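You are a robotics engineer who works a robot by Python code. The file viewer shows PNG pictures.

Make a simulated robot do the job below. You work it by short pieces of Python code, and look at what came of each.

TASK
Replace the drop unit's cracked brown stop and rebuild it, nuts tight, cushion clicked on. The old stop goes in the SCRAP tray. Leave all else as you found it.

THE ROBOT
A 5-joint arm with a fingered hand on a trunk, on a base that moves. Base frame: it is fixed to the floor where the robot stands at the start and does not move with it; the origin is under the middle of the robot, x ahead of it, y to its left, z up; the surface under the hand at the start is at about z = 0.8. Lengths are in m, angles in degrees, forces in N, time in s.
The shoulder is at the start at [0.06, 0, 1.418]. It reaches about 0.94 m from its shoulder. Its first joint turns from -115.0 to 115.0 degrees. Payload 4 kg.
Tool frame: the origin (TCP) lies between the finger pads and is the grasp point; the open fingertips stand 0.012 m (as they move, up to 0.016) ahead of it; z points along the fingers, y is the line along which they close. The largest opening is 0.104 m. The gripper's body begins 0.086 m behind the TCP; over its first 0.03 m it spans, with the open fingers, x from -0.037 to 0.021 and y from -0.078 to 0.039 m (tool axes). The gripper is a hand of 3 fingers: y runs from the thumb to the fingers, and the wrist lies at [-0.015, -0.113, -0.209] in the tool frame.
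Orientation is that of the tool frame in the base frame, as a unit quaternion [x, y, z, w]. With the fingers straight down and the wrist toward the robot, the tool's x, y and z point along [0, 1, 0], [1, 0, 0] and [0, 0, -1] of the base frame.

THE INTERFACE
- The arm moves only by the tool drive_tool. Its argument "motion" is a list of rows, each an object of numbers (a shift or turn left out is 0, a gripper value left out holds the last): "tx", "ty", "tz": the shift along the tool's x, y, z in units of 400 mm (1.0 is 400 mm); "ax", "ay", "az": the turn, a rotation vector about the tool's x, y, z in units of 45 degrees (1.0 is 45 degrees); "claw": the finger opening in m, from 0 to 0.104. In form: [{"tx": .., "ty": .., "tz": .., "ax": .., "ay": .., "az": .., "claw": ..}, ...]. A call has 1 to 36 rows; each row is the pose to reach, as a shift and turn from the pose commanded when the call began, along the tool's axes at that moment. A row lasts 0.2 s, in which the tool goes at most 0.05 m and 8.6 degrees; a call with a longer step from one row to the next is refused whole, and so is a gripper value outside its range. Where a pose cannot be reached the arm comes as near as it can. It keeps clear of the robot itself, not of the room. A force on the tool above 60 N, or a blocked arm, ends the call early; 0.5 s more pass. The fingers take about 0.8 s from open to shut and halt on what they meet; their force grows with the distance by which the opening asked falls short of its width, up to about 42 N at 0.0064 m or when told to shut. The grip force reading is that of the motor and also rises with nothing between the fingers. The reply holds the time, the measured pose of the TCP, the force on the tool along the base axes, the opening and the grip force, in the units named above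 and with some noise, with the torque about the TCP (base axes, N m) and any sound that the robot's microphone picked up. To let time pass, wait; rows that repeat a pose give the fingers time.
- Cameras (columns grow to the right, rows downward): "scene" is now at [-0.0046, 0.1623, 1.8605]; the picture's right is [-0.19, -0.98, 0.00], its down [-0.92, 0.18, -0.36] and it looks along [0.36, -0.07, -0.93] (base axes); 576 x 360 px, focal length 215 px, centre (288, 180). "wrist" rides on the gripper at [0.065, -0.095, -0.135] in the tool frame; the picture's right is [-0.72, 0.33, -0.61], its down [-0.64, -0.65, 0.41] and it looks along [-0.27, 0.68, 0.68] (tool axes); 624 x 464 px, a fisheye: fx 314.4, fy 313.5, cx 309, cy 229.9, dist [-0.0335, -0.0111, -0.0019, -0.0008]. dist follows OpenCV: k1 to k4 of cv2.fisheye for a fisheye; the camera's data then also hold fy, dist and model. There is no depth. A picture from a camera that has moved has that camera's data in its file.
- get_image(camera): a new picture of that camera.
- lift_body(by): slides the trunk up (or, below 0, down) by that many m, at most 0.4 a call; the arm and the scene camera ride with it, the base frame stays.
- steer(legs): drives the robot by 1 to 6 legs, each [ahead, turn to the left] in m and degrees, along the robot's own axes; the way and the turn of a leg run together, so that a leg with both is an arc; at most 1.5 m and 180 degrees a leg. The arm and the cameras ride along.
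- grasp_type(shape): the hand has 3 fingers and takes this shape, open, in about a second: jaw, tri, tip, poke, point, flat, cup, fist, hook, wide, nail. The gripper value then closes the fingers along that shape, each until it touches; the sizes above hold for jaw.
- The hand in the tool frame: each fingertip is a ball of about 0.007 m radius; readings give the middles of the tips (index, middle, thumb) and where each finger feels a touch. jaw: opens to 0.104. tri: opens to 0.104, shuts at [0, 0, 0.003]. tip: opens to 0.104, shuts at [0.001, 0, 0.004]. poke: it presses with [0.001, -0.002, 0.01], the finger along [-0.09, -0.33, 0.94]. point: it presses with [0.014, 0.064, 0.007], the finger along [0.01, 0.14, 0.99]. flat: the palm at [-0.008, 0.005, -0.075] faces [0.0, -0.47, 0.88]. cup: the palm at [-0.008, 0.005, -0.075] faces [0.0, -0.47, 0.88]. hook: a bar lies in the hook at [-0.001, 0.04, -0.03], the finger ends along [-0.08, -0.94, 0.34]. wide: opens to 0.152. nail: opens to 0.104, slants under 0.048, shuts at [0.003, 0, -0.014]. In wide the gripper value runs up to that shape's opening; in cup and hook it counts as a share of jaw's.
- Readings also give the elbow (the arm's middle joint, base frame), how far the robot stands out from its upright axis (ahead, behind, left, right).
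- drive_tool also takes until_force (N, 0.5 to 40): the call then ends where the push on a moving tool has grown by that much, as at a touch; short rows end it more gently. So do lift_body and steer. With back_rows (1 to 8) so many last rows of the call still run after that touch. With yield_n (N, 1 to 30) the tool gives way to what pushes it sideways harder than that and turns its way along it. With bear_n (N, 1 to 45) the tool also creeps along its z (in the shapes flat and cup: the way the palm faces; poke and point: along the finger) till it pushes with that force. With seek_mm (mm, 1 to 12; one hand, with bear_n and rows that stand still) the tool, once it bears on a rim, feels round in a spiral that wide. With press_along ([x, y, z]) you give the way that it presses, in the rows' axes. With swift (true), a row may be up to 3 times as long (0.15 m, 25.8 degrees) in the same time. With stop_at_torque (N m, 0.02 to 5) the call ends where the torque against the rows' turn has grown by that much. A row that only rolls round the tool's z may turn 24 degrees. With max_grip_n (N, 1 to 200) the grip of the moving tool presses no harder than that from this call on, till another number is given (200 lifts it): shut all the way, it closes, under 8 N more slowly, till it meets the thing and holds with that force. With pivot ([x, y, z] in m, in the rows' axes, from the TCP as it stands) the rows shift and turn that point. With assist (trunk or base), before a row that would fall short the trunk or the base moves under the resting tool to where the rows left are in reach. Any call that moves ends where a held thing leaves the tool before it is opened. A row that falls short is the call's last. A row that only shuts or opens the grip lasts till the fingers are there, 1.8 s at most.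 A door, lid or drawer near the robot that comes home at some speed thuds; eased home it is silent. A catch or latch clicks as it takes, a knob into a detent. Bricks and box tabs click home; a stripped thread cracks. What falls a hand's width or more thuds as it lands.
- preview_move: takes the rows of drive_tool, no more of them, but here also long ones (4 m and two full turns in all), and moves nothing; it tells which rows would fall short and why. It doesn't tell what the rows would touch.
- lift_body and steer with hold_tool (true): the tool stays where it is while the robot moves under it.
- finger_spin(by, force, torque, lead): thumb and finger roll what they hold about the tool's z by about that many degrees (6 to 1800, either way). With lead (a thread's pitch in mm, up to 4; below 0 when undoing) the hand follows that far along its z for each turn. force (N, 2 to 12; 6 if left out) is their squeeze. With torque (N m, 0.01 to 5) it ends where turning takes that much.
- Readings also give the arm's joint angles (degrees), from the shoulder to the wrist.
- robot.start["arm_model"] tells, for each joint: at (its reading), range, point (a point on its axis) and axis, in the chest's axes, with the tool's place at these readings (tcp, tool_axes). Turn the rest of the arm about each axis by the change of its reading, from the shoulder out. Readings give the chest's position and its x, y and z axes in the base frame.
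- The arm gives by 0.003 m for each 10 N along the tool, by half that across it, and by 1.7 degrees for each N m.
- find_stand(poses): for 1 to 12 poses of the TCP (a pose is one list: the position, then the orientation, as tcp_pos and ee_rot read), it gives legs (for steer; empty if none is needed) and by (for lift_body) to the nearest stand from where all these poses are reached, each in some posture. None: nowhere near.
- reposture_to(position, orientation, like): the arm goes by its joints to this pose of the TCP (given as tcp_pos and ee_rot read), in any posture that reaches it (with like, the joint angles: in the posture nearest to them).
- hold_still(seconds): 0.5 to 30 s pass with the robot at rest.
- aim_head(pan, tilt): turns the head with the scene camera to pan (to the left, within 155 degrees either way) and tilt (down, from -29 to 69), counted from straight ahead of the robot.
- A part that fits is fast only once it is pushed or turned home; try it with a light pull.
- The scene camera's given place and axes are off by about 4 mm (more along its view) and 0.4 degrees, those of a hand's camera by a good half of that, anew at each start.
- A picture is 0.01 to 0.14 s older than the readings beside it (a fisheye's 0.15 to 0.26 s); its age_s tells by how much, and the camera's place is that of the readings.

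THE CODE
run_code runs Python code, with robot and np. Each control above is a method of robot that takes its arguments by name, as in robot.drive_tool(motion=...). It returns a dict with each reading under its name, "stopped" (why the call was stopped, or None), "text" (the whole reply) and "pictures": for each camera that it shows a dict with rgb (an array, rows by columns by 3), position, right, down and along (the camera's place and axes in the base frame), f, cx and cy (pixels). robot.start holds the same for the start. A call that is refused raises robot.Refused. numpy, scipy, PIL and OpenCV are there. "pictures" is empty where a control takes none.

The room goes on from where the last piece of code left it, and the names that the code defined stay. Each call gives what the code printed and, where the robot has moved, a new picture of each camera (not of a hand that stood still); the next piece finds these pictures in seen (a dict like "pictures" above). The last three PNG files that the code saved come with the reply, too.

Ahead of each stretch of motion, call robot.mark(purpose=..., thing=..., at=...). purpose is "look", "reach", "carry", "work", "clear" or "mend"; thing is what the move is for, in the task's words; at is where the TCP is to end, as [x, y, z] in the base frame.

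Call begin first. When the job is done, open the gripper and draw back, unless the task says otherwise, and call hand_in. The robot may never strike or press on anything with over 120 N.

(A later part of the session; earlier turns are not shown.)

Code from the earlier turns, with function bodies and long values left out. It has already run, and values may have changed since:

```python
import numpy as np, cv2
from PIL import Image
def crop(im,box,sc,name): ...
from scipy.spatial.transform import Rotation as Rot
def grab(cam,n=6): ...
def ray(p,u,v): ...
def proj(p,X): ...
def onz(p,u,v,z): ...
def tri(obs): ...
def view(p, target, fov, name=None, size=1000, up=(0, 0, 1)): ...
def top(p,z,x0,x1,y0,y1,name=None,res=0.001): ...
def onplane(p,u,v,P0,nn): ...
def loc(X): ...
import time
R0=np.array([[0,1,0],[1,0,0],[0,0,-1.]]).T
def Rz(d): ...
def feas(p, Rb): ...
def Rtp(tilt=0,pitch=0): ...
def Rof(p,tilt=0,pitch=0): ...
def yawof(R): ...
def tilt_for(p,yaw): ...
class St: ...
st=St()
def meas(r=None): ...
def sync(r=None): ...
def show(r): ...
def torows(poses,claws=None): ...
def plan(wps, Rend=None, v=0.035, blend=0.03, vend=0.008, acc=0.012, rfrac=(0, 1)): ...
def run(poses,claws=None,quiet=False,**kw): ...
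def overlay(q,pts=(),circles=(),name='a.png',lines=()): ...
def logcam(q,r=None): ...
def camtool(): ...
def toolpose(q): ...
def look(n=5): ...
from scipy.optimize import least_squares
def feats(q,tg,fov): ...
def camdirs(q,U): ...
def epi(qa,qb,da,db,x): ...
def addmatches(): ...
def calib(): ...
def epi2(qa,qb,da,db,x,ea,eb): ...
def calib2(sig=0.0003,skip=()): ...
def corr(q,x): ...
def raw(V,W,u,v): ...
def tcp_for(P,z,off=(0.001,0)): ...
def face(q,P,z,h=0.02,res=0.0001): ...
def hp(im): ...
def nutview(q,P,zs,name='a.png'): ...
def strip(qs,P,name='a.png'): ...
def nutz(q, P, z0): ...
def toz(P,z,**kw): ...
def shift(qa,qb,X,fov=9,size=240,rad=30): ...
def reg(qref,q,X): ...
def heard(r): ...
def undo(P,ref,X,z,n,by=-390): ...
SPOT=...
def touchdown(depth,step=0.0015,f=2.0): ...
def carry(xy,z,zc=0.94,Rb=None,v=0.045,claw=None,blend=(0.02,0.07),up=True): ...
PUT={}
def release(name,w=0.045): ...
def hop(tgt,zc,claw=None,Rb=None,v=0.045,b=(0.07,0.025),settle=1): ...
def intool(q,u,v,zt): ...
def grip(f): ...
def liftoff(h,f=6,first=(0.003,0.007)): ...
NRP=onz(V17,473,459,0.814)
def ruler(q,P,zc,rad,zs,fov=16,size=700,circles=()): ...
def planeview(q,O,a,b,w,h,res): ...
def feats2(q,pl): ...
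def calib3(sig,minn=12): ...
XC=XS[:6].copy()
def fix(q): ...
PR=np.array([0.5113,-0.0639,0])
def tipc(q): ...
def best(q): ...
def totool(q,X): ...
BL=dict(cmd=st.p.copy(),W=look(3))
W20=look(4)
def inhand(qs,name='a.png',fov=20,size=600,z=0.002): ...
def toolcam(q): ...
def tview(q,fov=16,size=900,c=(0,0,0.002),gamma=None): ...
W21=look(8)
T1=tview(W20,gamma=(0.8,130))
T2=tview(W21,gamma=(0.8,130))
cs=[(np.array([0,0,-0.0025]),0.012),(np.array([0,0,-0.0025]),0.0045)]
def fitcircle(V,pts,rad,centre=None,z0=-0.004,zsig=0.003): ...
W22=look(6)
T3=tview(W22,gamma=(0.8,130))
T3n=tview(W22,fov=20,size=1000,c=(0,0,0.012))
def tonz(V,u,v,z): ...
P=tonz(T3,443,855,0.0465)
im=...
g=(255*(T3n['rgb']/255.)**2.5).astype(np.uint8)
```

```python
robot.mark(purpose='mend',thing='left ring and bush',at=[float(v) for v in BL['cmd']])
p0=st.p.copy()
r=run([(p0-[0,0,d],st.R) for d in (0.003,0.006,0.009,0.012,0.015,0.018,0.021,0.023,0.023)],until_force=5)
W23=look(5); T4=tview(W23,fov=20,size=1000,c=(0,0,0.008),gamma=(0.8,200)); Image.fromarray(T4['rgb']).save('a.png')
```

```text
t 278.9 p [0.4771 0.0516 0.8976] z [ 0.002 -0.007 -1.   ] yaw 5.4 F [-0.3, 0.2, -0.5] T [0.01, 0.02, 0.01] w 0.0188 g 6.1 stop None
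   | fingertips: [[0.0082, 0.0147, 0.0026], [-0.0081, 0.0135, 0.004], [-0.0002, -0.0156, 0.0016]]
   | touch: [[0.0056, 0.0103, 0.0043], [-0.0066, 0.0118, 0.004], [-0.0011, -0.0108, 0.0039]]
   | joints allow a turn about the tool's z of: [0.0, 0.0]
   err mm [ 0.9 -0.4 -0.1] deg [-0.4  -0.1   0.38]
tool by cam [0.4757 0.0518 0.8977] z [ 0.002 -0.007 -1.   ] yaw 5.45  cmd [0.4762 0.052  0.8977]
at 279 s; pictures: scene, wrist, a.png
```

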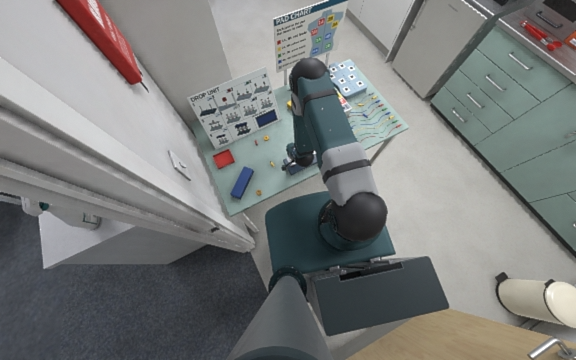

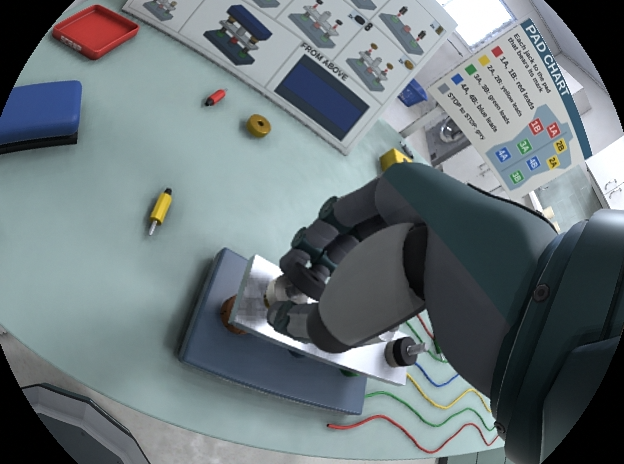

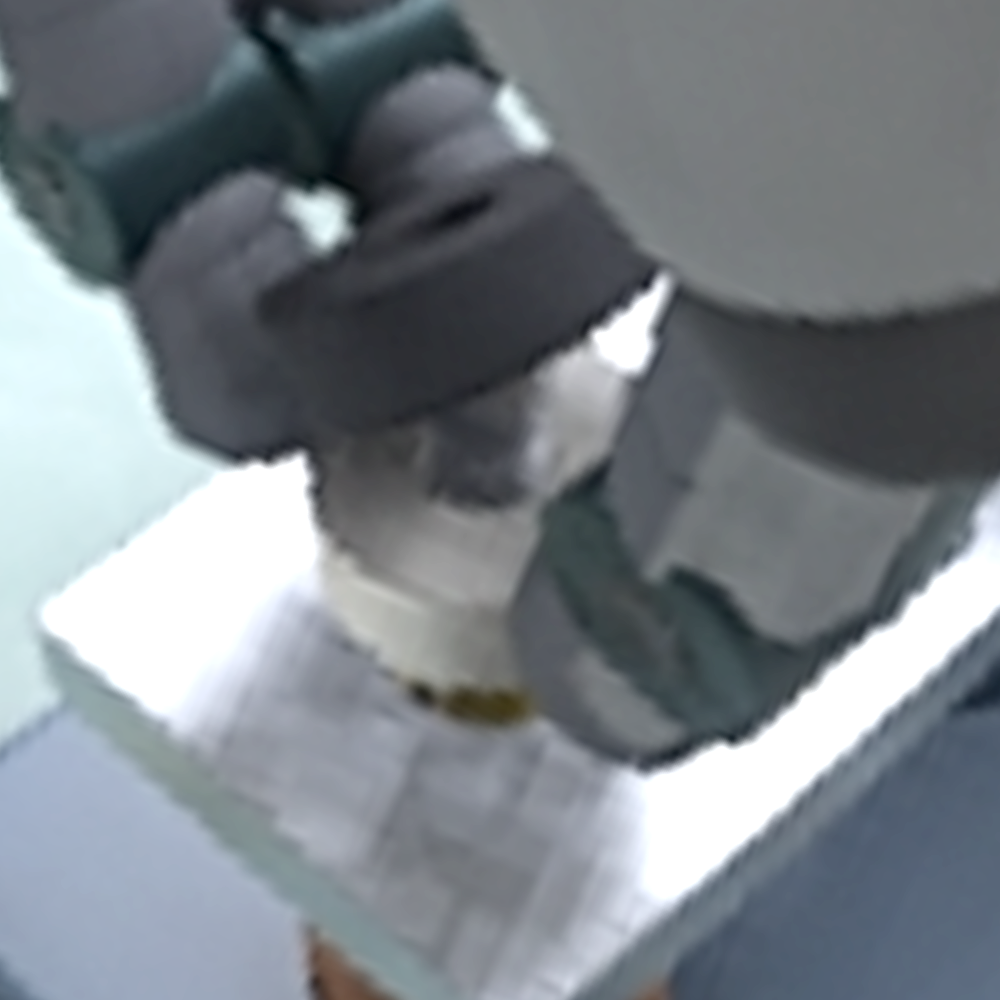

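```python
p0=st.p.copy()
r=run([(p0+[0,0,d],st.R) for d in (0.002,0.004,0.007,0.010,0.013,0.016,0.016)],until_force=6)
W24=look(5); T5=tview(W24,fov=20,size=1000,c=(0,0,0.008),gamma=(0.8,200)); Image.fromarray(T5['rgb']).save('a.png')
```

```text
t 280.5 p [0.475  0.0506 0.9136] z [ 0.    -0.006 -1.   ] yaw 5.4 F [0.3, -0.6, -1.3] T [-0.03, 0.02, -0.01] w 0.0188 g 6.2 stop None
   | fingertips: [[0.0092, 0.0163, 0.0027], [-0.0081, 0.0135, 0.004], [-0.0002, -0.0156, 0.0016]]
   | touch: [[0.0061, 0.0112, 0.0038], [-0.0071, 0.0104, 0.005], [-0.0013, -0.0109, 0.0041]]
   | joints allow a turn about the tool's z of: [0.0, 0.0]
   err mm [-1.2 -1.4 -0.1] deg [-0.32 -0.01  0.38]
tool by cam [0.4757 0.0508 0.9134] z [ 0.001 -0.006 -1.   ] yaw 5.48  cmd [0.4762 0.052  0.9137]
at 281 s; pictures: scene, wrist, a.png
```

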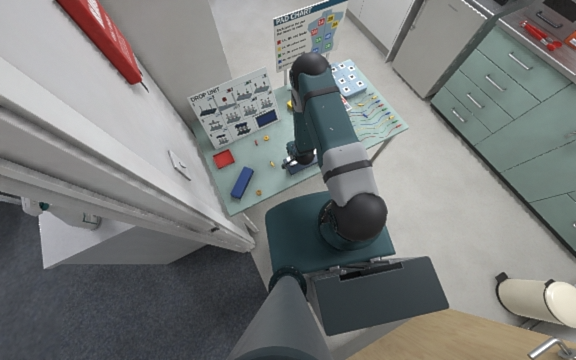

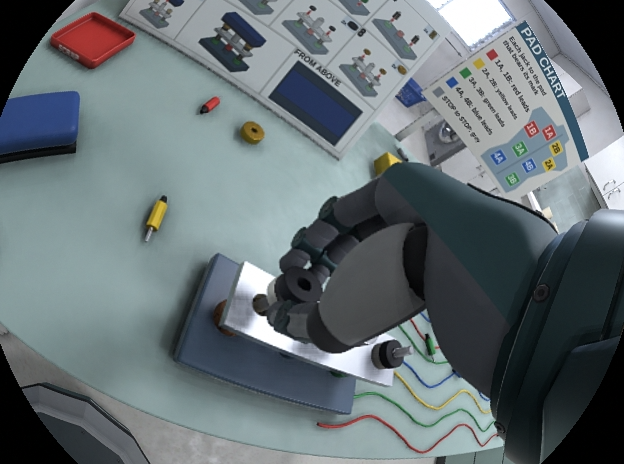

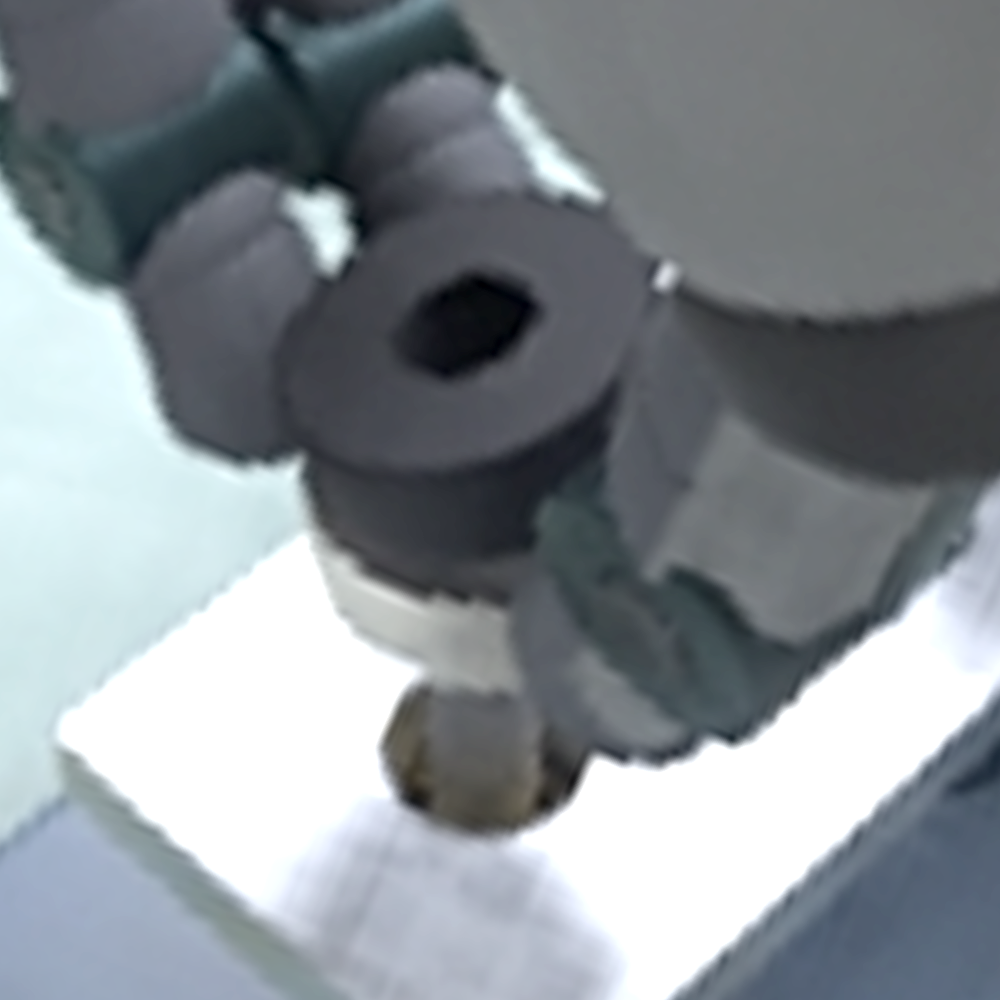

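```python
SPOT.update(bushL=(0.388,0.158),ringL=(0.374,0.204),spring=(0.402,0.112),ringR=(0.695,0.085),bushR=(0.645,0.03),nutR=tuple(NRP[:2]))
robot.mark(purpose='carry',thing='left ring and bush',at=[*SPOT['bushL'],0.821])
p0=st.p.copy()
r=run([(p0+[0,0,d],st.R) for d in (0.004,0.009,0.015,0.021,0.026,0.026)],until_force=6)
W25=look(4); T6=tview(W25,fov=20,size=800,c=(0,0,0.008),gamma=(0.8,200)); Image.fromarray(T6['rgb']).save('a.png')
```

```text
t 282.0 p [0.477  0.0506 0.9391] z [ 0.003 -0.006 -1.   ] yaw 5.4 F [0.6, -0.2, -0.6] T [0.02, 0.01, 0.02] w 0.0188 g 5.9 stop None
   | fingertips: [[0.0092, 0.0163, 0.0027], [-0.0081, 0.0135, 0.004], [-0.0002, -0.0156, 0.0016]]
   | touch: [[0.0059, 0.0109, 0.0035], [-0.0072, 0.0117, 0.0053], [-0.0003, -0.0108, 0.0045]]
   | joints allow a turn about the tool's z of: [0.0, 0.0]
   err mm [ 0.8 -1.4 -0.6] deg [-0.32 -0.18  0.38]
tool by cam [0.4766 0.0504 0.939 ] z [ 0.002 -0.005 -1.   ] yaw 5.44  cmd [0.4762 0.052  0.9397]
at 282 s; pictures: scene, wrist, a.png
```

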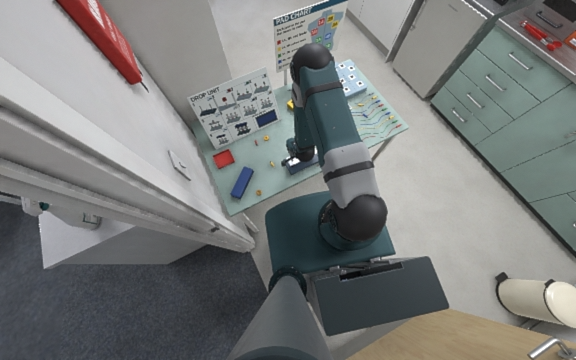

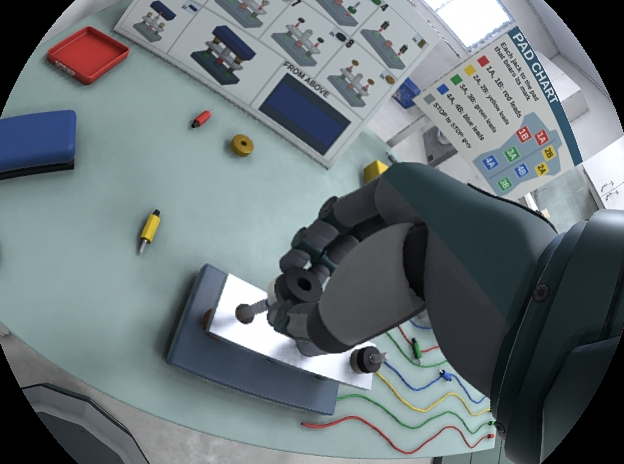

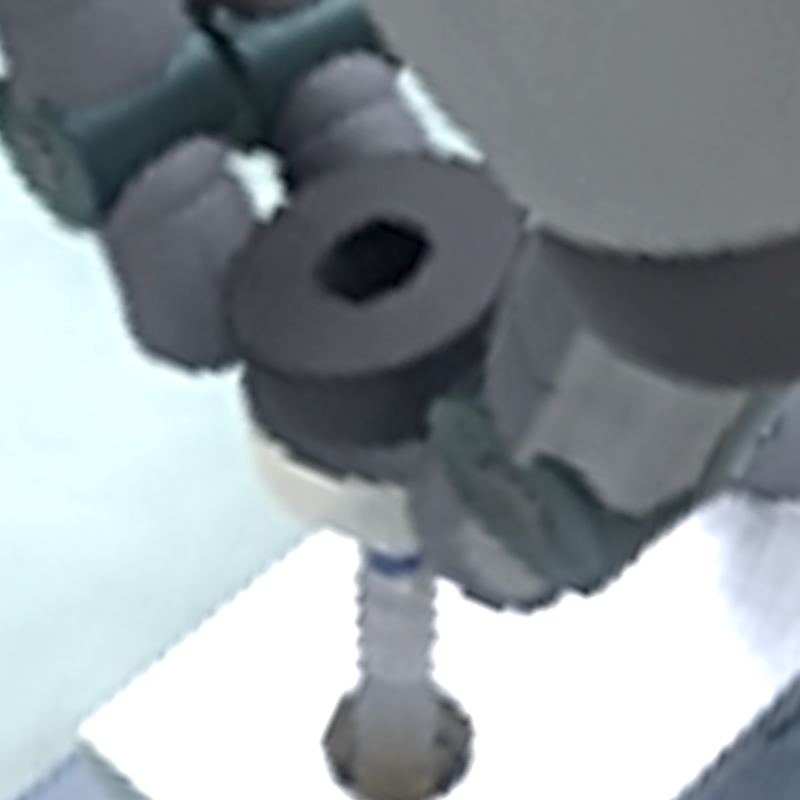

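```python
r=hop([*SPOT['bushL'],0.828],st.p[2],v=0.03,b=(0.0,0.07),settle=0)
r=touchdown(0.014,step=0.001,f=1.2)
W26=look(4); T7=tview(W26,fov=20,size=800,c=(0,0,0.008),gamma=(0.8,200)); Image.fromarray(T7['rgb']).save('a.png')
```

```text
t 284.4 p [0.3882 0.1559 0.8245] z [ 0.006 -0.002 -1.   ] yaw 23.5 F [-0.1, -0.1, -0.9] T [0.02, 0.01, 0.0] w 0.0193 g 6.3 stop None
   | fingertips: [[0.0077, 0.0153, 0.003], [-0.0094, 0.0141, 0.0045], [-0.0002, -0.0156, 0.0016]]
   | touch: [[0.0063, 0.0101, 0.0043], [-0.0074, 0.0116, 0.0066], [-0.001, -0.0108, 0.0039]]
   | joints allow a turn about the tool's z of: [0.0, 0.0]
   err mm [ 0.2 -2.1 -3.5] deg [-0.09 -0.35  0.17]
t 286.6 p [0.3874 0.1556 0.8208] z [ 0.006 -0.002 -1.   ] yaw 23.5 F [0.6, 0.4, 0.8] T [-0.01, -0.02, 0.0] w 0.0195 g 6.1 stop stopped in row 9: the force on the tool changed by as much as was asked; the commanded pose now lies on the row's line, as far along as the tool got
   | fingertips: [[0.0077, 0.0153, 0.003], [-0.0094, 0.0141, 0.0045], [-0.0002, -0.0156, 0.0016]]
   | touch: [[0.0067, 0.0096, 0.0035], [-0.0072, 0.0105, 0.0062], [-0.0007, -0.0111, 0.0031]]
   | joints allow a turn about the tool's z of: [0.0, 0.0]
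   | stopped in row 9: the force on the tool changed by as much as was asked; the commanded pose now lies on the row's line, as far along as the tool got
   err mm [-0.6 -2.4  6.8] deg [-0.09 -0.35  0.17]
tool by cam [0.3871 0.1558 0.8189] z [ 0.006 -0.002 -1.   ] yaw 23.43  cmd [0.388  0.158  0.8208]
at 287 s; pictures: scene, wrist, a.png
```

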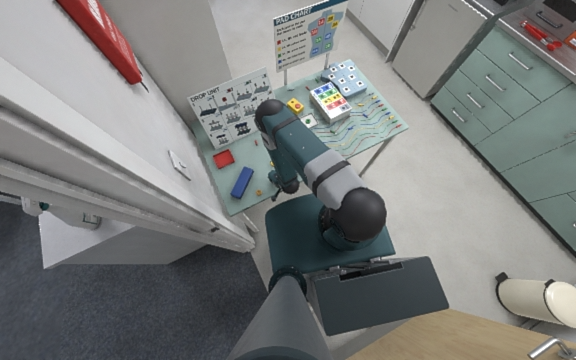

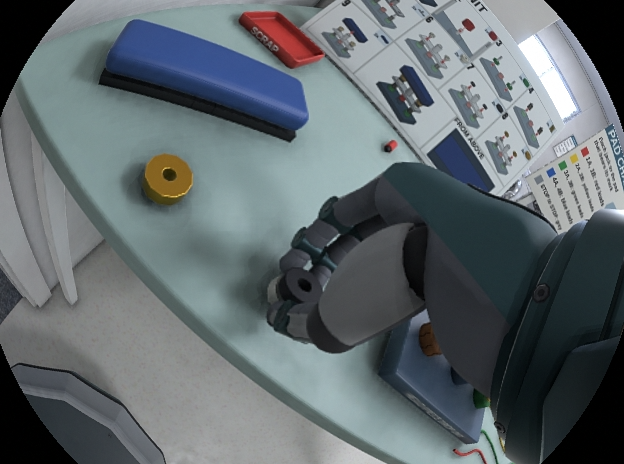

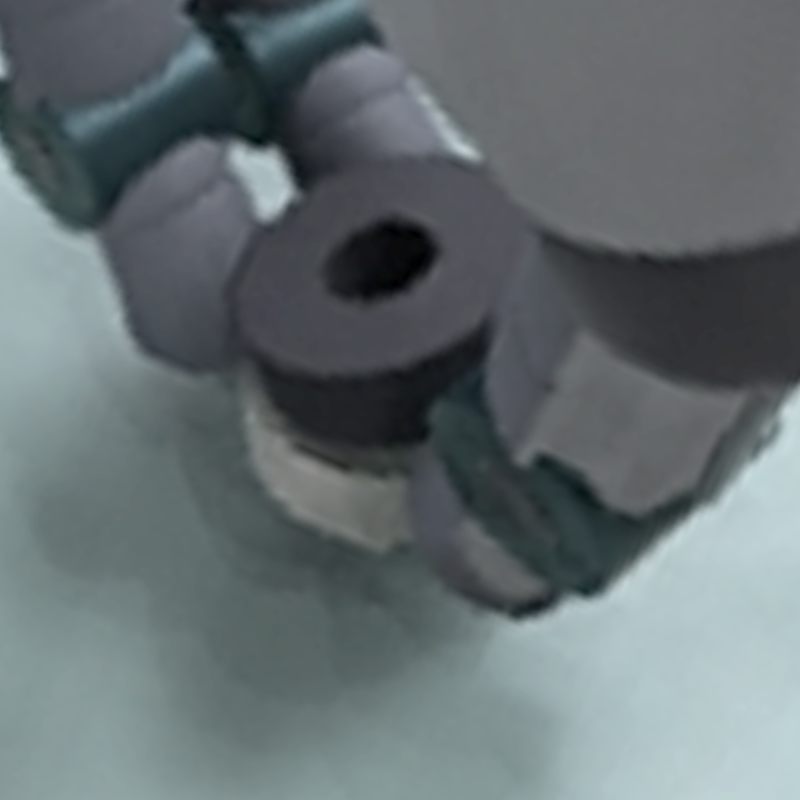

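```python
st.P=np.array([1,1,4.])*1e-6; st.fresh=False
def kal(p,R=None):
    K=st.P/(st.P+0.65e-3**2); st.p=st.p+K*(p-st.p); st.P=st.P*(1-K)
    if R is not None: st.R=Rot.from_rotvec(0.35*Rot.from_matrix(R@st.R.T).as_rotvec()).as_matrix()@st.R
def run(poses,claws=None,quiet=False,**kw):
    rows=torows(poses,claws); moved=max(np.linalg.norm(p-st.p) for p,R in poses); pa=st.p.copy()
    r=robot.drive_tool(motion=rows,**kw); st.last=r; p,R=meas(r); tgt=poses[-1][0]
    if 'bear_n' in kw or 'yield_n' in kw or (r['stopped'] and 'line' not in r['stopped']):
        sync(r); st.P=np.ones(3)*0.65e-3**2; st.fresh=True
    elif r['stopped']:
        i=int(r['stopped'].split('row ')[1].split(':')[0])-1; b=poses[i][0]; a=poses[i-1][0] if i else pa
        d=b-a if np.linalg.norm(b-a)>1e-6 else b-pa; d=d/np.linalg.norm(d)
        st.p=b+d*((p-b)@d); st.R=poses[i][1].copy(); st.P=st.P+(d*0.0015)**2; st.fresh=True
    else:
        st.p,st.R=tgt.copy(),poses[-1][1].copy()
        if moved>0.0005:
            st.P=st.P+(0.00015+0.0015*moved)**2; st.fresh=np.linalg.norm(r['wrist_force'])<3
            if st.fresh: kal(p,R)
    if not quiet: show(r); print('   err mm',np.round((p-tgt)*1000,1),'est',np.round(st.p,4))
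    return r
def look(n=4):
    q=grab('wrist',n); logcam(q); p,R=toolpose(q); q['tp']=p; q['tR']=R; q['r']=st.last
    if st.fresh: kal(p,R); st.fresh=False
    q['est']=st.p.copy()
    print('tool by cam',np.round(p,4),'z',np.round(R[:,2],3),'yaw',round(yawof(R),2),' est',np.round(st.p,4)); return q
def best(q):
    o=corr(q,XC); e=q['est'] if 'est' in q else (meas(q['r'])[0]+q['tp'])/2
    o['position']=o['position']+e-q['tp']; o['tp']=e; return o
def touchdown(depth,step=0.001,f=1.5,quiet=False):
    p0=st.p.copy();R=st.R.copy(); n=int(np.ceil(depth/step))
    return run([(p0-[0,0,step*(i+1)],R) for i in range(n)],until_force=f,quiet=quiet)
st.p=np.array([0.3874,0.1558,0.8200]); st.R=W26['tR'].copy(); st.P=np.array([0.2,0.2,1.])*1e-6
robot.mark(purpose='clear',thing='left bush',at=list(st.p+[0,0,0.007]))
r=run([(st.p,st.R)]*3,[0.026,0.031,0.038])
r=run([(st.p+[0,0,0.004],st.R),(st.p+[0,0,0.0075],st.R),(st.p+[0,0,0.0075],st.R)])
W27=look(5); T8=tview(W27,fov=20,size=900,c=(0,0,0.008),gamma=(0.8,200)); Image.fromarray(T8['rgb']).save('a.png')
```

```text
t 288.3 p [0.3875 0.1557 0.8207] z [ 0.006 -0.002 -1.   ] yaw 23.5 F [0.6, -0.5, 0.0] T [0.02, -0.04, 0.01] w 0.0345 g 0.2 stop None
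   | mean force: [0.03, 0.04, 0.17]
   | fingertips: [[0.0092, 0.0248, 0.0047], [-0.0089, 0.0261, 0.0035], [0.0, -0.026, 0.0031]]
   | joints allow a turn about the tool's z of: [0.0, 0.0]
   err mm [ 0.1 -0.1  0.7] est [0.3874 0.1558 0.82  ]
t 289.2 p [0.3868 0.1545 0.8292] z [ 0.006 -0.002 -1.   ] yaw 23.5 F [0.2, -0.4, -0.3] T [0.01, -0.02, 0.01] w 0.0345 g 0.1 stop None
   | fingertips: [[0.0092, 0.0248, 0.0047], [-0.0089, 0.0261, 0.0035], [0.0, -0.026, 0.0031]]
   | joints allow a turn about the tool's z of: [0.0, 0.0]
   err mm [-0.6 -1.3  1.7] est [0.3872 0.1553 0.8287]
tool by cam [0.3864 0.154  0.8287] z [ 0.007 -0.003 -1.   ] yaw 23.37  est [0.387  0.155  0.8287]
at 289 s; pictures: scene, wrist, a.png
```

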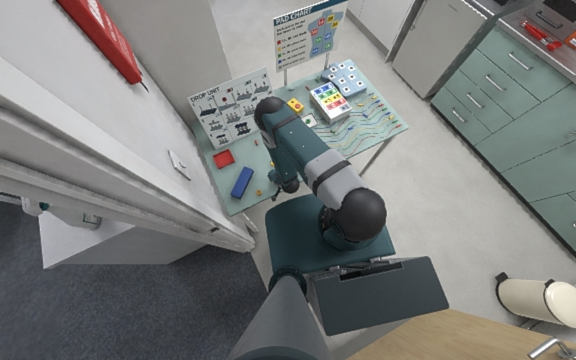

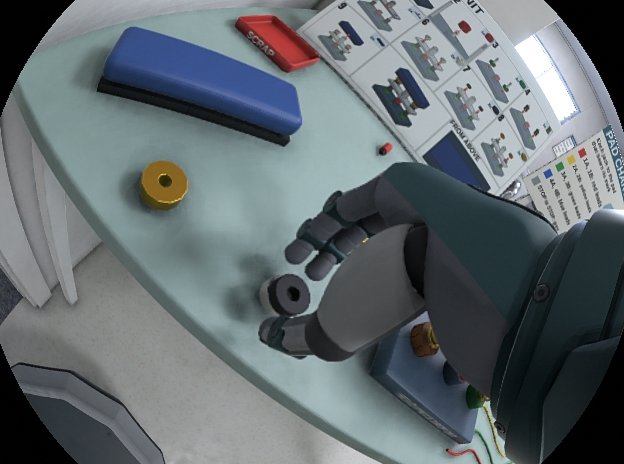

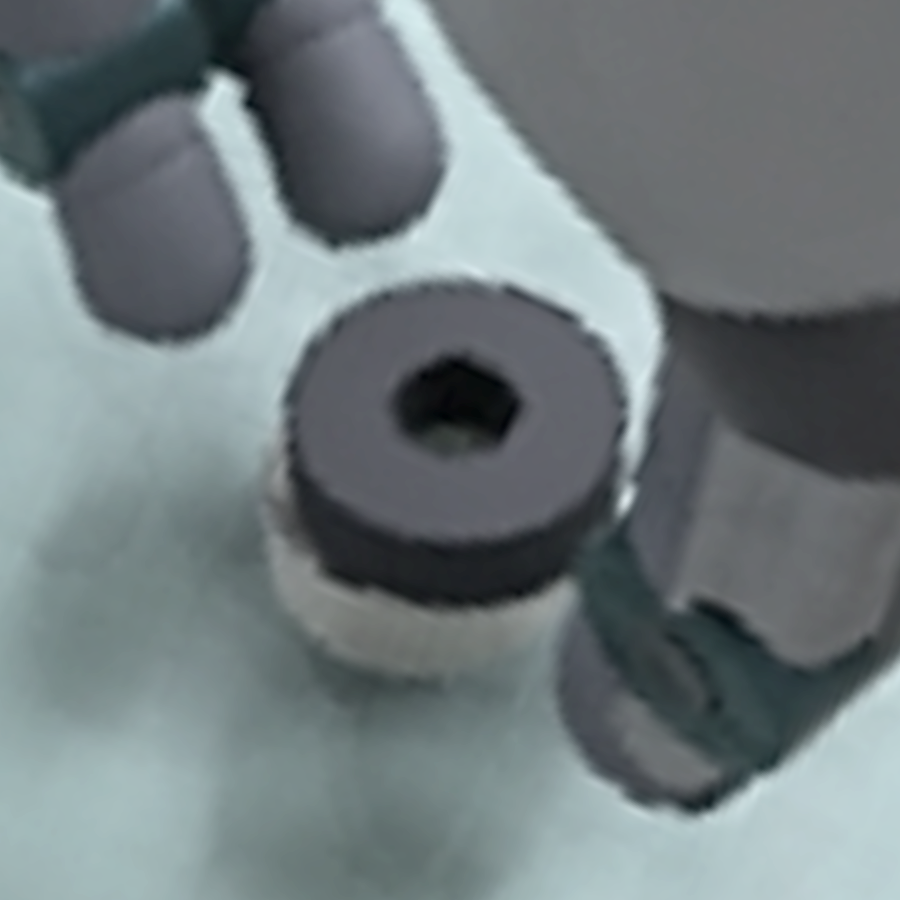

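```python
pts=[(288,415),(310,345),(370,298),(450,280),(530,295),(595,340),(624,410),(595,490),(530,530),(450,541),(370,527),(312,480)]
def fitflat(V,pts,z):
    P=np.array([tonz(V,*p,z) for p in pts])[:,:2]; s=least_squares(lambda x:np.linalg.norm(P-x[:2],axis=1)-x[2],[*P.mean(0),0.012],x_scale=0.001)
    return s.x,np.sqrt(np.mean(s.fun**2))
def depth_below(V,uv_top,z,uv_bot):
    X=tonz(V,*uv_top,z); d=ray(V,*uv_bot); o=V['position']; t=((X-o)[:2]@d[:2])/(d[:2]@d[:2]); return (o+t*d)[2]-z
for z in (0.003,0.005,0.007):
    x,e=fitflat(T8,pts,z); print(z,np.round(x*1000,1),round(e*1000,2),'ring thick',round(depth_below(T8,(450,541),z,(450,603))*1000,1),'to flange bottom',round(depth_below(T8,(440,541),z,(440,678))*1000,1))
B27=best(W27); B26=best(W26)
Va=view(B27,[0.359,0.25,0.812],14,size=600); Vb=view(best(PUT['left nut']['W']),[0.359,0.25,0.812],14,size=600)
Image.fromarray(np.hstack([Va['rgb'],Vb['rgb']])).save('a.png')
```

```text
0.003 [-0.3 -0.2 12. ] 0.1 ring thick 7.5 to flange bottom 17.3
0.005 [-1.3  1.1 12.2] 0.1 ring thick 7.6 to flange bottom 17.5
0.007 [-2.2  2.5 12.4] 0.11 ring thick 7.7 to flange bottom 17.8
at 289 s; pictures: a.png
```

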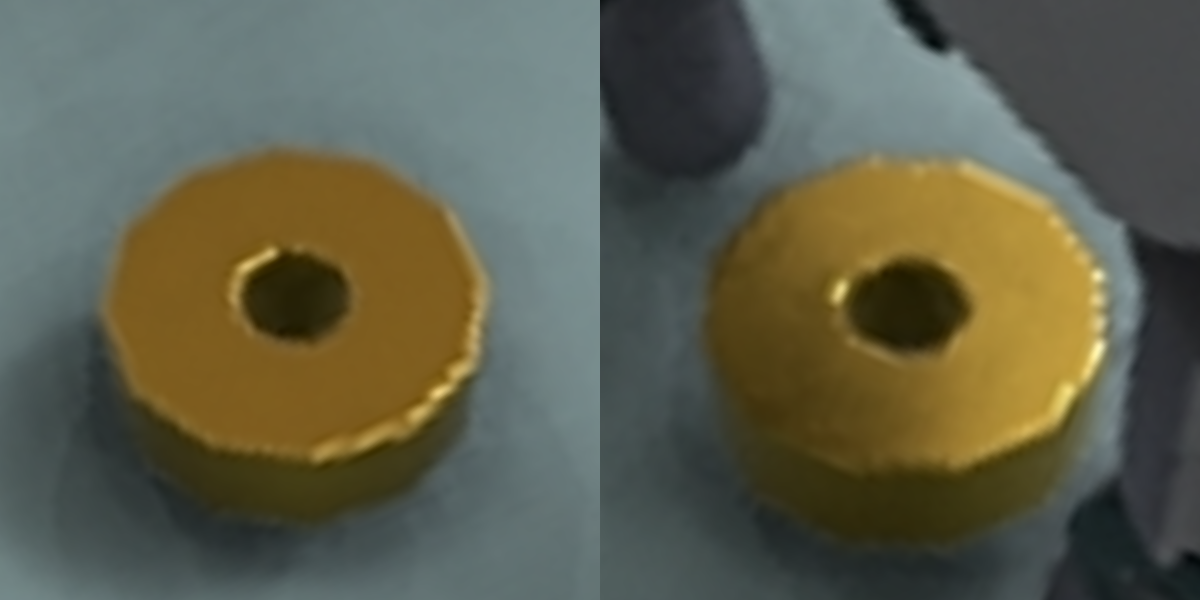

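```python
Xb=tonz(T8,430,678,0.003+0.0173)
robot.mark(purpose='carry',thing='left ring',at=[*SPOT['ringL'],0.813])
p=st.p+st.R@np.array([-0.0003,-0.0004,0.0012])
r=run([(p,Rof(p))]*2,[0.038,0.0],max_grip_n=5)
if r['grasp_force']<4: r=run([(st.p,st.R)],[0.0])
p0=st.p.copy()
r=run([(p0+[0,0,d],st.R) for d in (0.003,0.008,0.013,0.013)])
W28=look(5); T9=tview(W28,fov=20,size=900,c=(0,0,0.008),gamma=(0.8,200)); Image.fromarray(T9['rgb']).save('a.png')
```

```text
t 290.6 p [0.3856 0.1558 0.8281] z [-0.001 -0.004 -1.   ] yaw 23.4 F [0.6, 0.0, 1.7] T [0.02, -0.02, -0.04] w 0.0143 g 3.5 stop None
   | fingertips: [[0.0084, 0.0151, 0.004], [-0.0077, 0.0185, 0.0046], [0.0001, -0.017, 0.0042]]
   | touch: [[0.0053, 0.0113, 0.0041], [-0.0067, 0.0131, 0.0053], [-0.0012, -0.0096, 0.0039]]
   | joints allow a turn about the tool's z of: [0.0, 0.0]
   err mm [-1.2  1.2  0.6] est [0.3865 0.1548 0.8277]
t 291.1 p [0.3857 0.1557 0.8281] z [-0.001 -0.004 -1.   ] yaw 23.4 F [-0.2, -0.2, 0.4] T [0.02, 0.04, -0.05] w 0.0148 g 4.2 stop None
   | mean force: [0.08, -0.05, 1.23]
   | fingertips: [[0.009, 0.015, 0.0037], [-0.0081, 0.0176, 0.0036], [0.0005, -0.0151, 0.0026]]
   | touch: [[0.0058, 0.0092, 0.0041], [-0.0076, 0.0134, 0.0038], [-0.0006, -0.0097, 0.0027]]
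   | joints allow a turn about the tool's z of: [0.0, 0.0]
   err mm [-0.8  0.9  0.4] est [0.3865 0.1548 0.8277]
t 292.0 p [0.388  0.1554 0.8398] z [-0.001 -0.004 -1.   ] yaw 23.4 F [-0.2, -0.4, -0.3] T [0.01, 0.0, -0.04] w 0.0153 g 3.9 stop None
   | fingertips: [[0.009, 0.015, 0.0037], [-0.0091, 0.0186, 0.0035], [-0.0004, -0.0163, 0.0032]]
   | touch: [[0.0057, 0.0102, 0.0039], [-0.0077, 0.0123, 0.0045], [-0.0012, -0.0095, 0.0027]]
   | joints allow a turn about the tool's z of: [0.0, 0.0]
   err mm [ 1.5  0.6 -0.9] est [0.3868 0.155  0.8404]
tool by cam [0.387  0.1559 0.8398] z [ 0.    -0.005 -1.   ] yaw 23.37  est [0.3869 0.1551 0.8403]
at 292 s; pictures: scene, wrist, a.png
```

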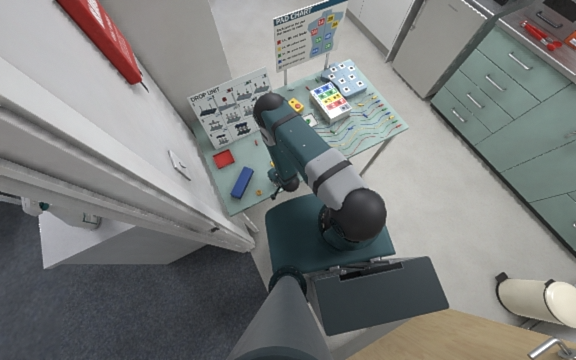

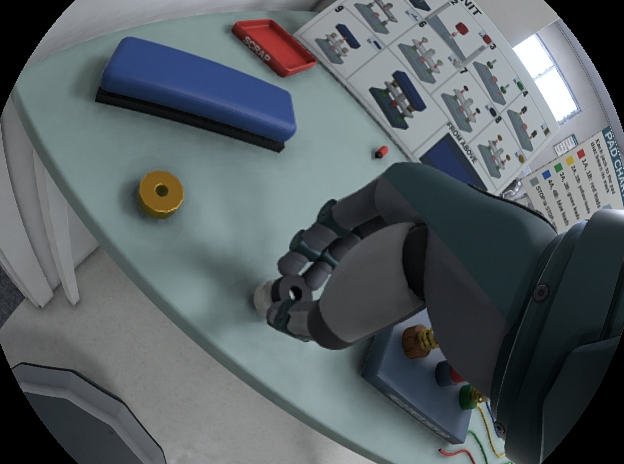

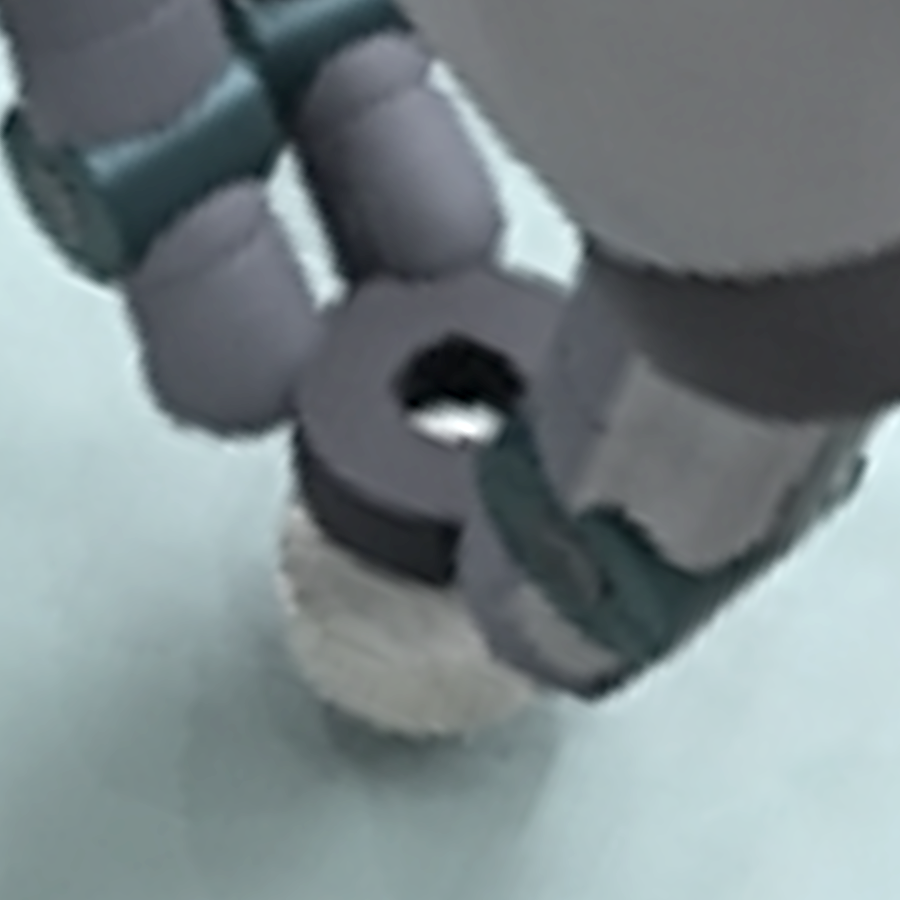

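```python
r=hop([*SPOT['ringL'],0.816],st.p[2],v=0.015,b=(0,0.012),settle=0)
r=touchdown(0.007,step=0.001,f=1.2)
robot.mark(purpose='clear',thing='left ring',at=list(st.p+[0,0,0.05]))
PUT['left ring']=dict(p=st.p.copy())
r=run([(st.p,st.R)]*2+[(st.p+[0,0,0.006],st.R),(st.p+[0,0,0.016],st.R),(st.p+[0,0,0.02],st.R),(st.p+[0,0,0.02],st.R)],[0.028,0.038,0.038,0.038,0.038,0.038])
W29=look(5); V=view(best(W29),[0.378,0.19,0.81],40,'a.png',size=1000)
```

```text
t 293.7 p [0.3747 0.2038 0.8163] z [-0.002 -0.003 -1.   ] yaw 30.7 F [-0.1, 0.2, -0.2] T [0.0, 0.0, 0.01] w 0.0153 g 4.3 stop None
   | fingertips: [[0.009, 0.015, 0.0037], [-0.009, 0.0165, 0.0033], [-0.0004, -0.0163, 0.0032]]
   | touch: [[0.006, 0.0102, 0.0037], [-0.0071, 0.0119, 0.0044], [-0.001, -0.0099, 0.0022]]
   | joints allow a turn about the tool's z of: [0.0, 0.0]
   err mm [ 0.7 -0.2  0.3] est [0.3742 0.204  0.8161]
t 295.3 p [0.3732 0.2039 0.8132] z [-0.004 -0.002 -1.   ] yaw 30.8 F [0.2, -0.7, 0.9] T [0.0, 0.01, 0.02] w 0.0154 g 5.0 stop stopped in row 6: the force on the tool changed by as much as was asked; the commanded pose now lies on the row's line, as far along as the tool got
   | fingertips: [[0.0086, 0.0141, 0.0041], [-0.009, 0.0165, 0.0033], [-0.0015, -0.0156, 0.0033]]
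   | touch: [[0.005, 0.0101, 0.0042], [-0.0078, 0.0119, 0.003], [-0.002, -0.0097, 0.0044]]
   | joints allow a turn about the tool's z of: [0.0, 0.0]
   | stopped in row 6: the force on the tool changed by as much as was asked; the commanded pose now lies on the row's line, as far along as the tool got
   err mm [-1.  -0.1  4.1] est [0.3742 0.204  0.8132]
t 297.7 p [0.3756 0.2051 0.832 ] z [-0.002 -0.003 -1.   ] yaw 30.7 F [-0.1, 0.0, 0.5] T [-0.02, -0.01, -0.03] w 0.0353 g 0.0 stop None
   | fingertips: [[0.0088, 0.0257, 0.0047], [-0.0094, 0.0262, 0.0036], [-0.0008, -0.0268, 0.0035]]
   | joints allow a turn about the tool's z of: [0.0, 0.0]
   err mm [ 1.4  1.1 -1.2] est [0.3745 0.2042 0.8322]
tool by cam [0.3748 0.2052 0.8316] z [-0.002 -0.001 -1.   ] yaw 30.7  est [0.3746 0.2044 0.8319]
at 298 s; pictures: scene, wrist, a.png
```

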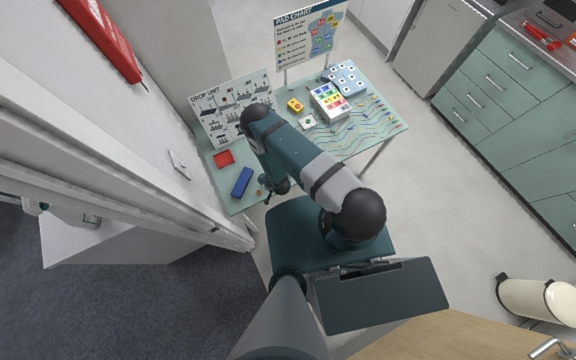

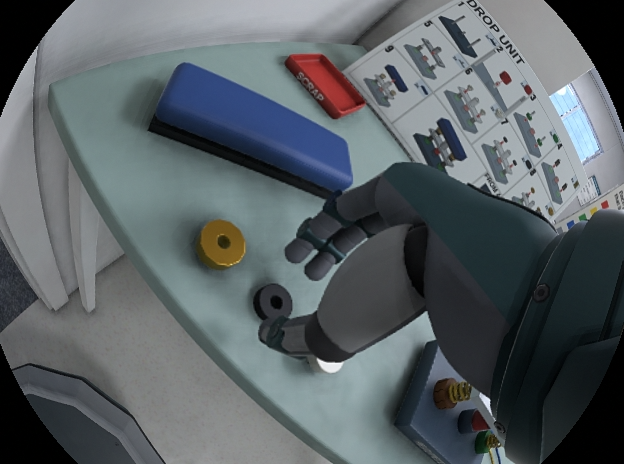

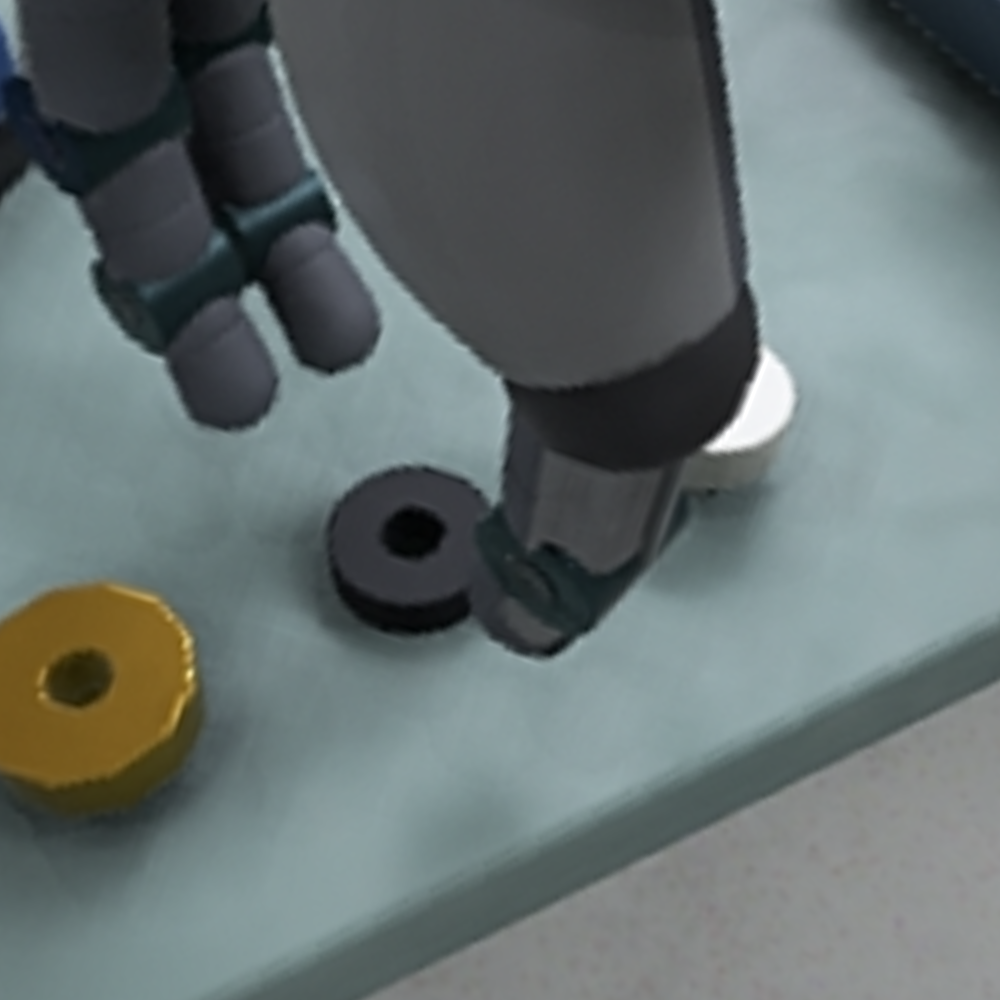

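```python
PUT['left ring']['X']=onz(V,413,531,0.808); print(PUT['left ring'])
robot.mark(purpose='reach',thing='right ring',at=[*PR[:2],0.8915])
r=hop(PR+[0,0,0.922],0.962,claw=0.038,Rb=R0,b=(0.09,0.035),settle=2)
W30=look(4); B=best(W30)
V=view(B,PR+[0,0,0.895],22,size=900)
overlay(V,circles=[(PR+[0,0,0.891],0.012),(PR+[0,0,0.906],0.003)],name='a.png');
```

```text
{'p': array([0.37416957, 0.20395155, 0.8132    ]), 'X': array([0.37621061, 0.20316873, 0.808     ])}
t 300.8 p [ 0.5148 -0.0641  0.9216] z [-0.002 -0.001 -1.   ] yaw -10.0 F [0.0, 0.0, 0.3] T [0.01, -0.01, -0.01] w 0.0356 g 0.1 stop None
   | mean force: [0.21, -0.13, -0.07]
   | fingertips: [[0.0088, 0.0257, 0.0047], [-0.0094, 0.0262, 0.0036], [-0.0008, -0.0268, 0.0035]]
   | joints allow a turn about the tool's z of: [0.0, 0.0]
   err mm [ 3.5 -0.2 -0.4] est [ 0.5132 -0.064   0.9218]
tool by cam [ 0.5147 -0.0646  0.9209] z [-0.003  0.    -1.   ] yaw -9.86  est [ 0.5137 -0.0642  0.9215]
at 301 s; pictures: scene, wrist, a.png
```

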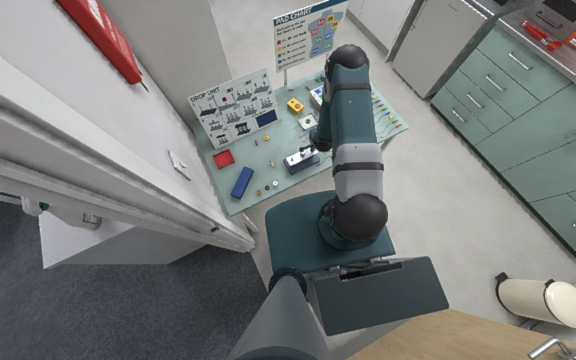

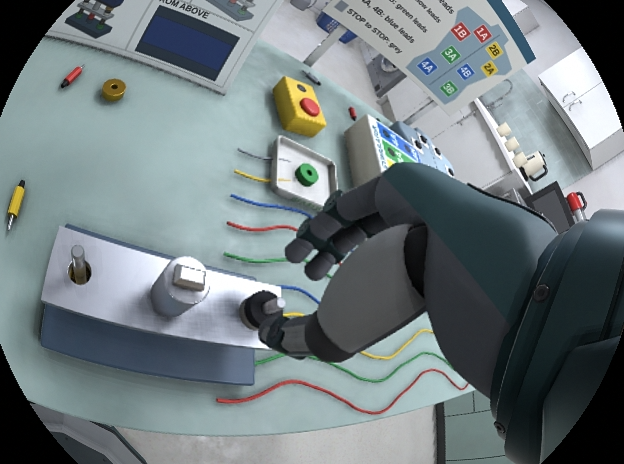

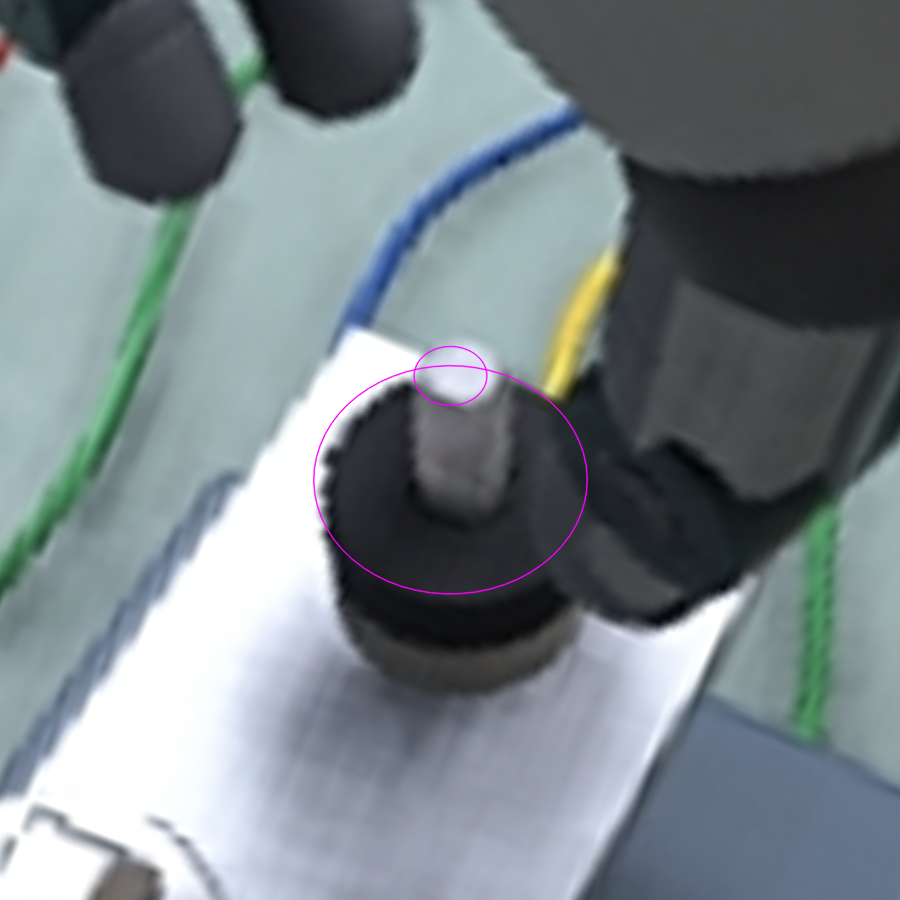

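```python
for row in ({'tx':0.0},{'tx':0.5},{'tx':-0.5},{'tz':-0.5},{'ty':0.5}):
    r=robot.preview_move(motion=[row]); print(row,r['text']); 
print(r.keys()); print(st.last['fingertips'])
```

```text
{'tx': 0.0} every row is in reach
fingertips at the last pose, as now bent (base frame): [[0.539, -0.059, 0.918], [0.536, -0.077, 0.918], [0.485, -0.059, 0.919]]
{'tx': 0.5} would fall short: row 1 (row 1: the arm can't take that pose from this posture; short by 0.182 m and 1.0 degrees; no clear posture reaches the last pose from here; with assist the robot looks for a place from which the rows are in reach)
fingertips at the last pose, as now bent (base frame): [[0.573, 0.138, 0.918], [0.57, 0.12, 0.918], [0.52, 0.138, 0.919]]
{'tx': -0.5} would fall short: row 1 (row 1: the arm can't take that pose from this posture; short by 0.182 m and 1.0 degrees; no clear posture reaches the last pose from here; with assist the robot looks for a place from which the rows are in reach)
fingertips at the last pose, as now bent (base frame): [[0.505, -0.256, 0.918], [0.502, -0.274, 0.918], [0.451, -0.256, 0.919]]
{'tz': -0.5} every row is in reach
fingertips at the last pose, as now bent (base frame): [[0.539, -0.059, 1.118], [0.536, -0.077, 1.118], [0.486, -0.059, 1.119]]
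{'ty': 0.5} every row is in reach
fingertips at the last pose, as now bent (base frame): [[0.736, -0.093, 0.918], [0.733, -0.111, 0.918], [0.682, -0.093, 0.919]]
dict_keys(['stopped', 'text', 'every row is in reach', 'fingertips at the last pose, as now bent (base frame)', 'pictures'])
[[0.0088, 0.0257, 0.0047], [-0.0094, 0.0262, 0.0036], [-0.0008, -0.0268, 0.0035]]
at 301 s; pictures: scene, wrist
```

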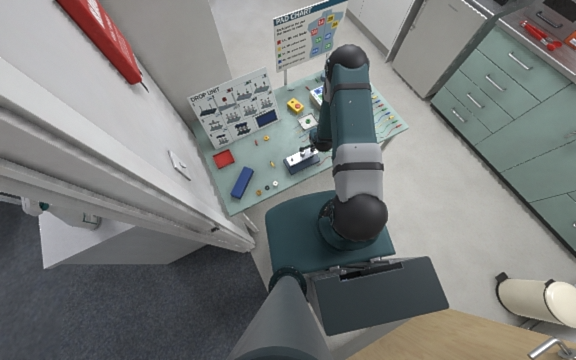

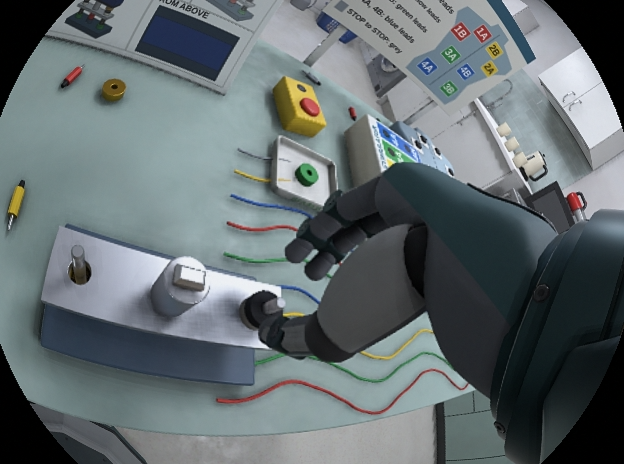

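```python
def cmdpose():
    key='fingertips at the last pose, as now bent (base frame)'; ft=np.array(st.last['fingertips']); D=[];Y=[]
    rng=np.random.default_rng(1)
    for d in [(0.7,0,0),(-0.7,0,0),(0,0.7,0),(0,-0.7,0),(0,0,0.7),(0,0,-0.7)]:
        d=np.array(d)+rng.uniform(-0.002,0.002,3)
        r=robot.preview_move(motion=[dict(tx=d[0]/0.4,ty=d[1]/0.4,tz=d[2]/0.4)])
        for t,y in zip(ft,np.array(r[key])): D.append(d+t);Y.append(y)
    D=np.array(D);Y=np.array(Y); R=Rot.align_vectors(Y-Y.mean(0),D-D.mean(0))[0].as_matrix()
    return Y.mean(0)-R@D.mean(0),R
t0=time.time(); pc,Rc=cmdpose(); print(np.round(pc,4),np.round(Rc[:,2],4),yawof(Rc),time.time()-t0)
print('my R off by',np.round(Rot.from_matrix(Rc@st.R.T).as_rotvec(degrees=True),2))
```

```text
[ 0.5121 -0.063   0.9222] [-1.6e-03  1.0e-04 -1.0e+00] -9.859460800774189 3.1822915077209473
my R off by [0.02 0.01 0.07]
at 301 s; pictures: scene, wrist
```

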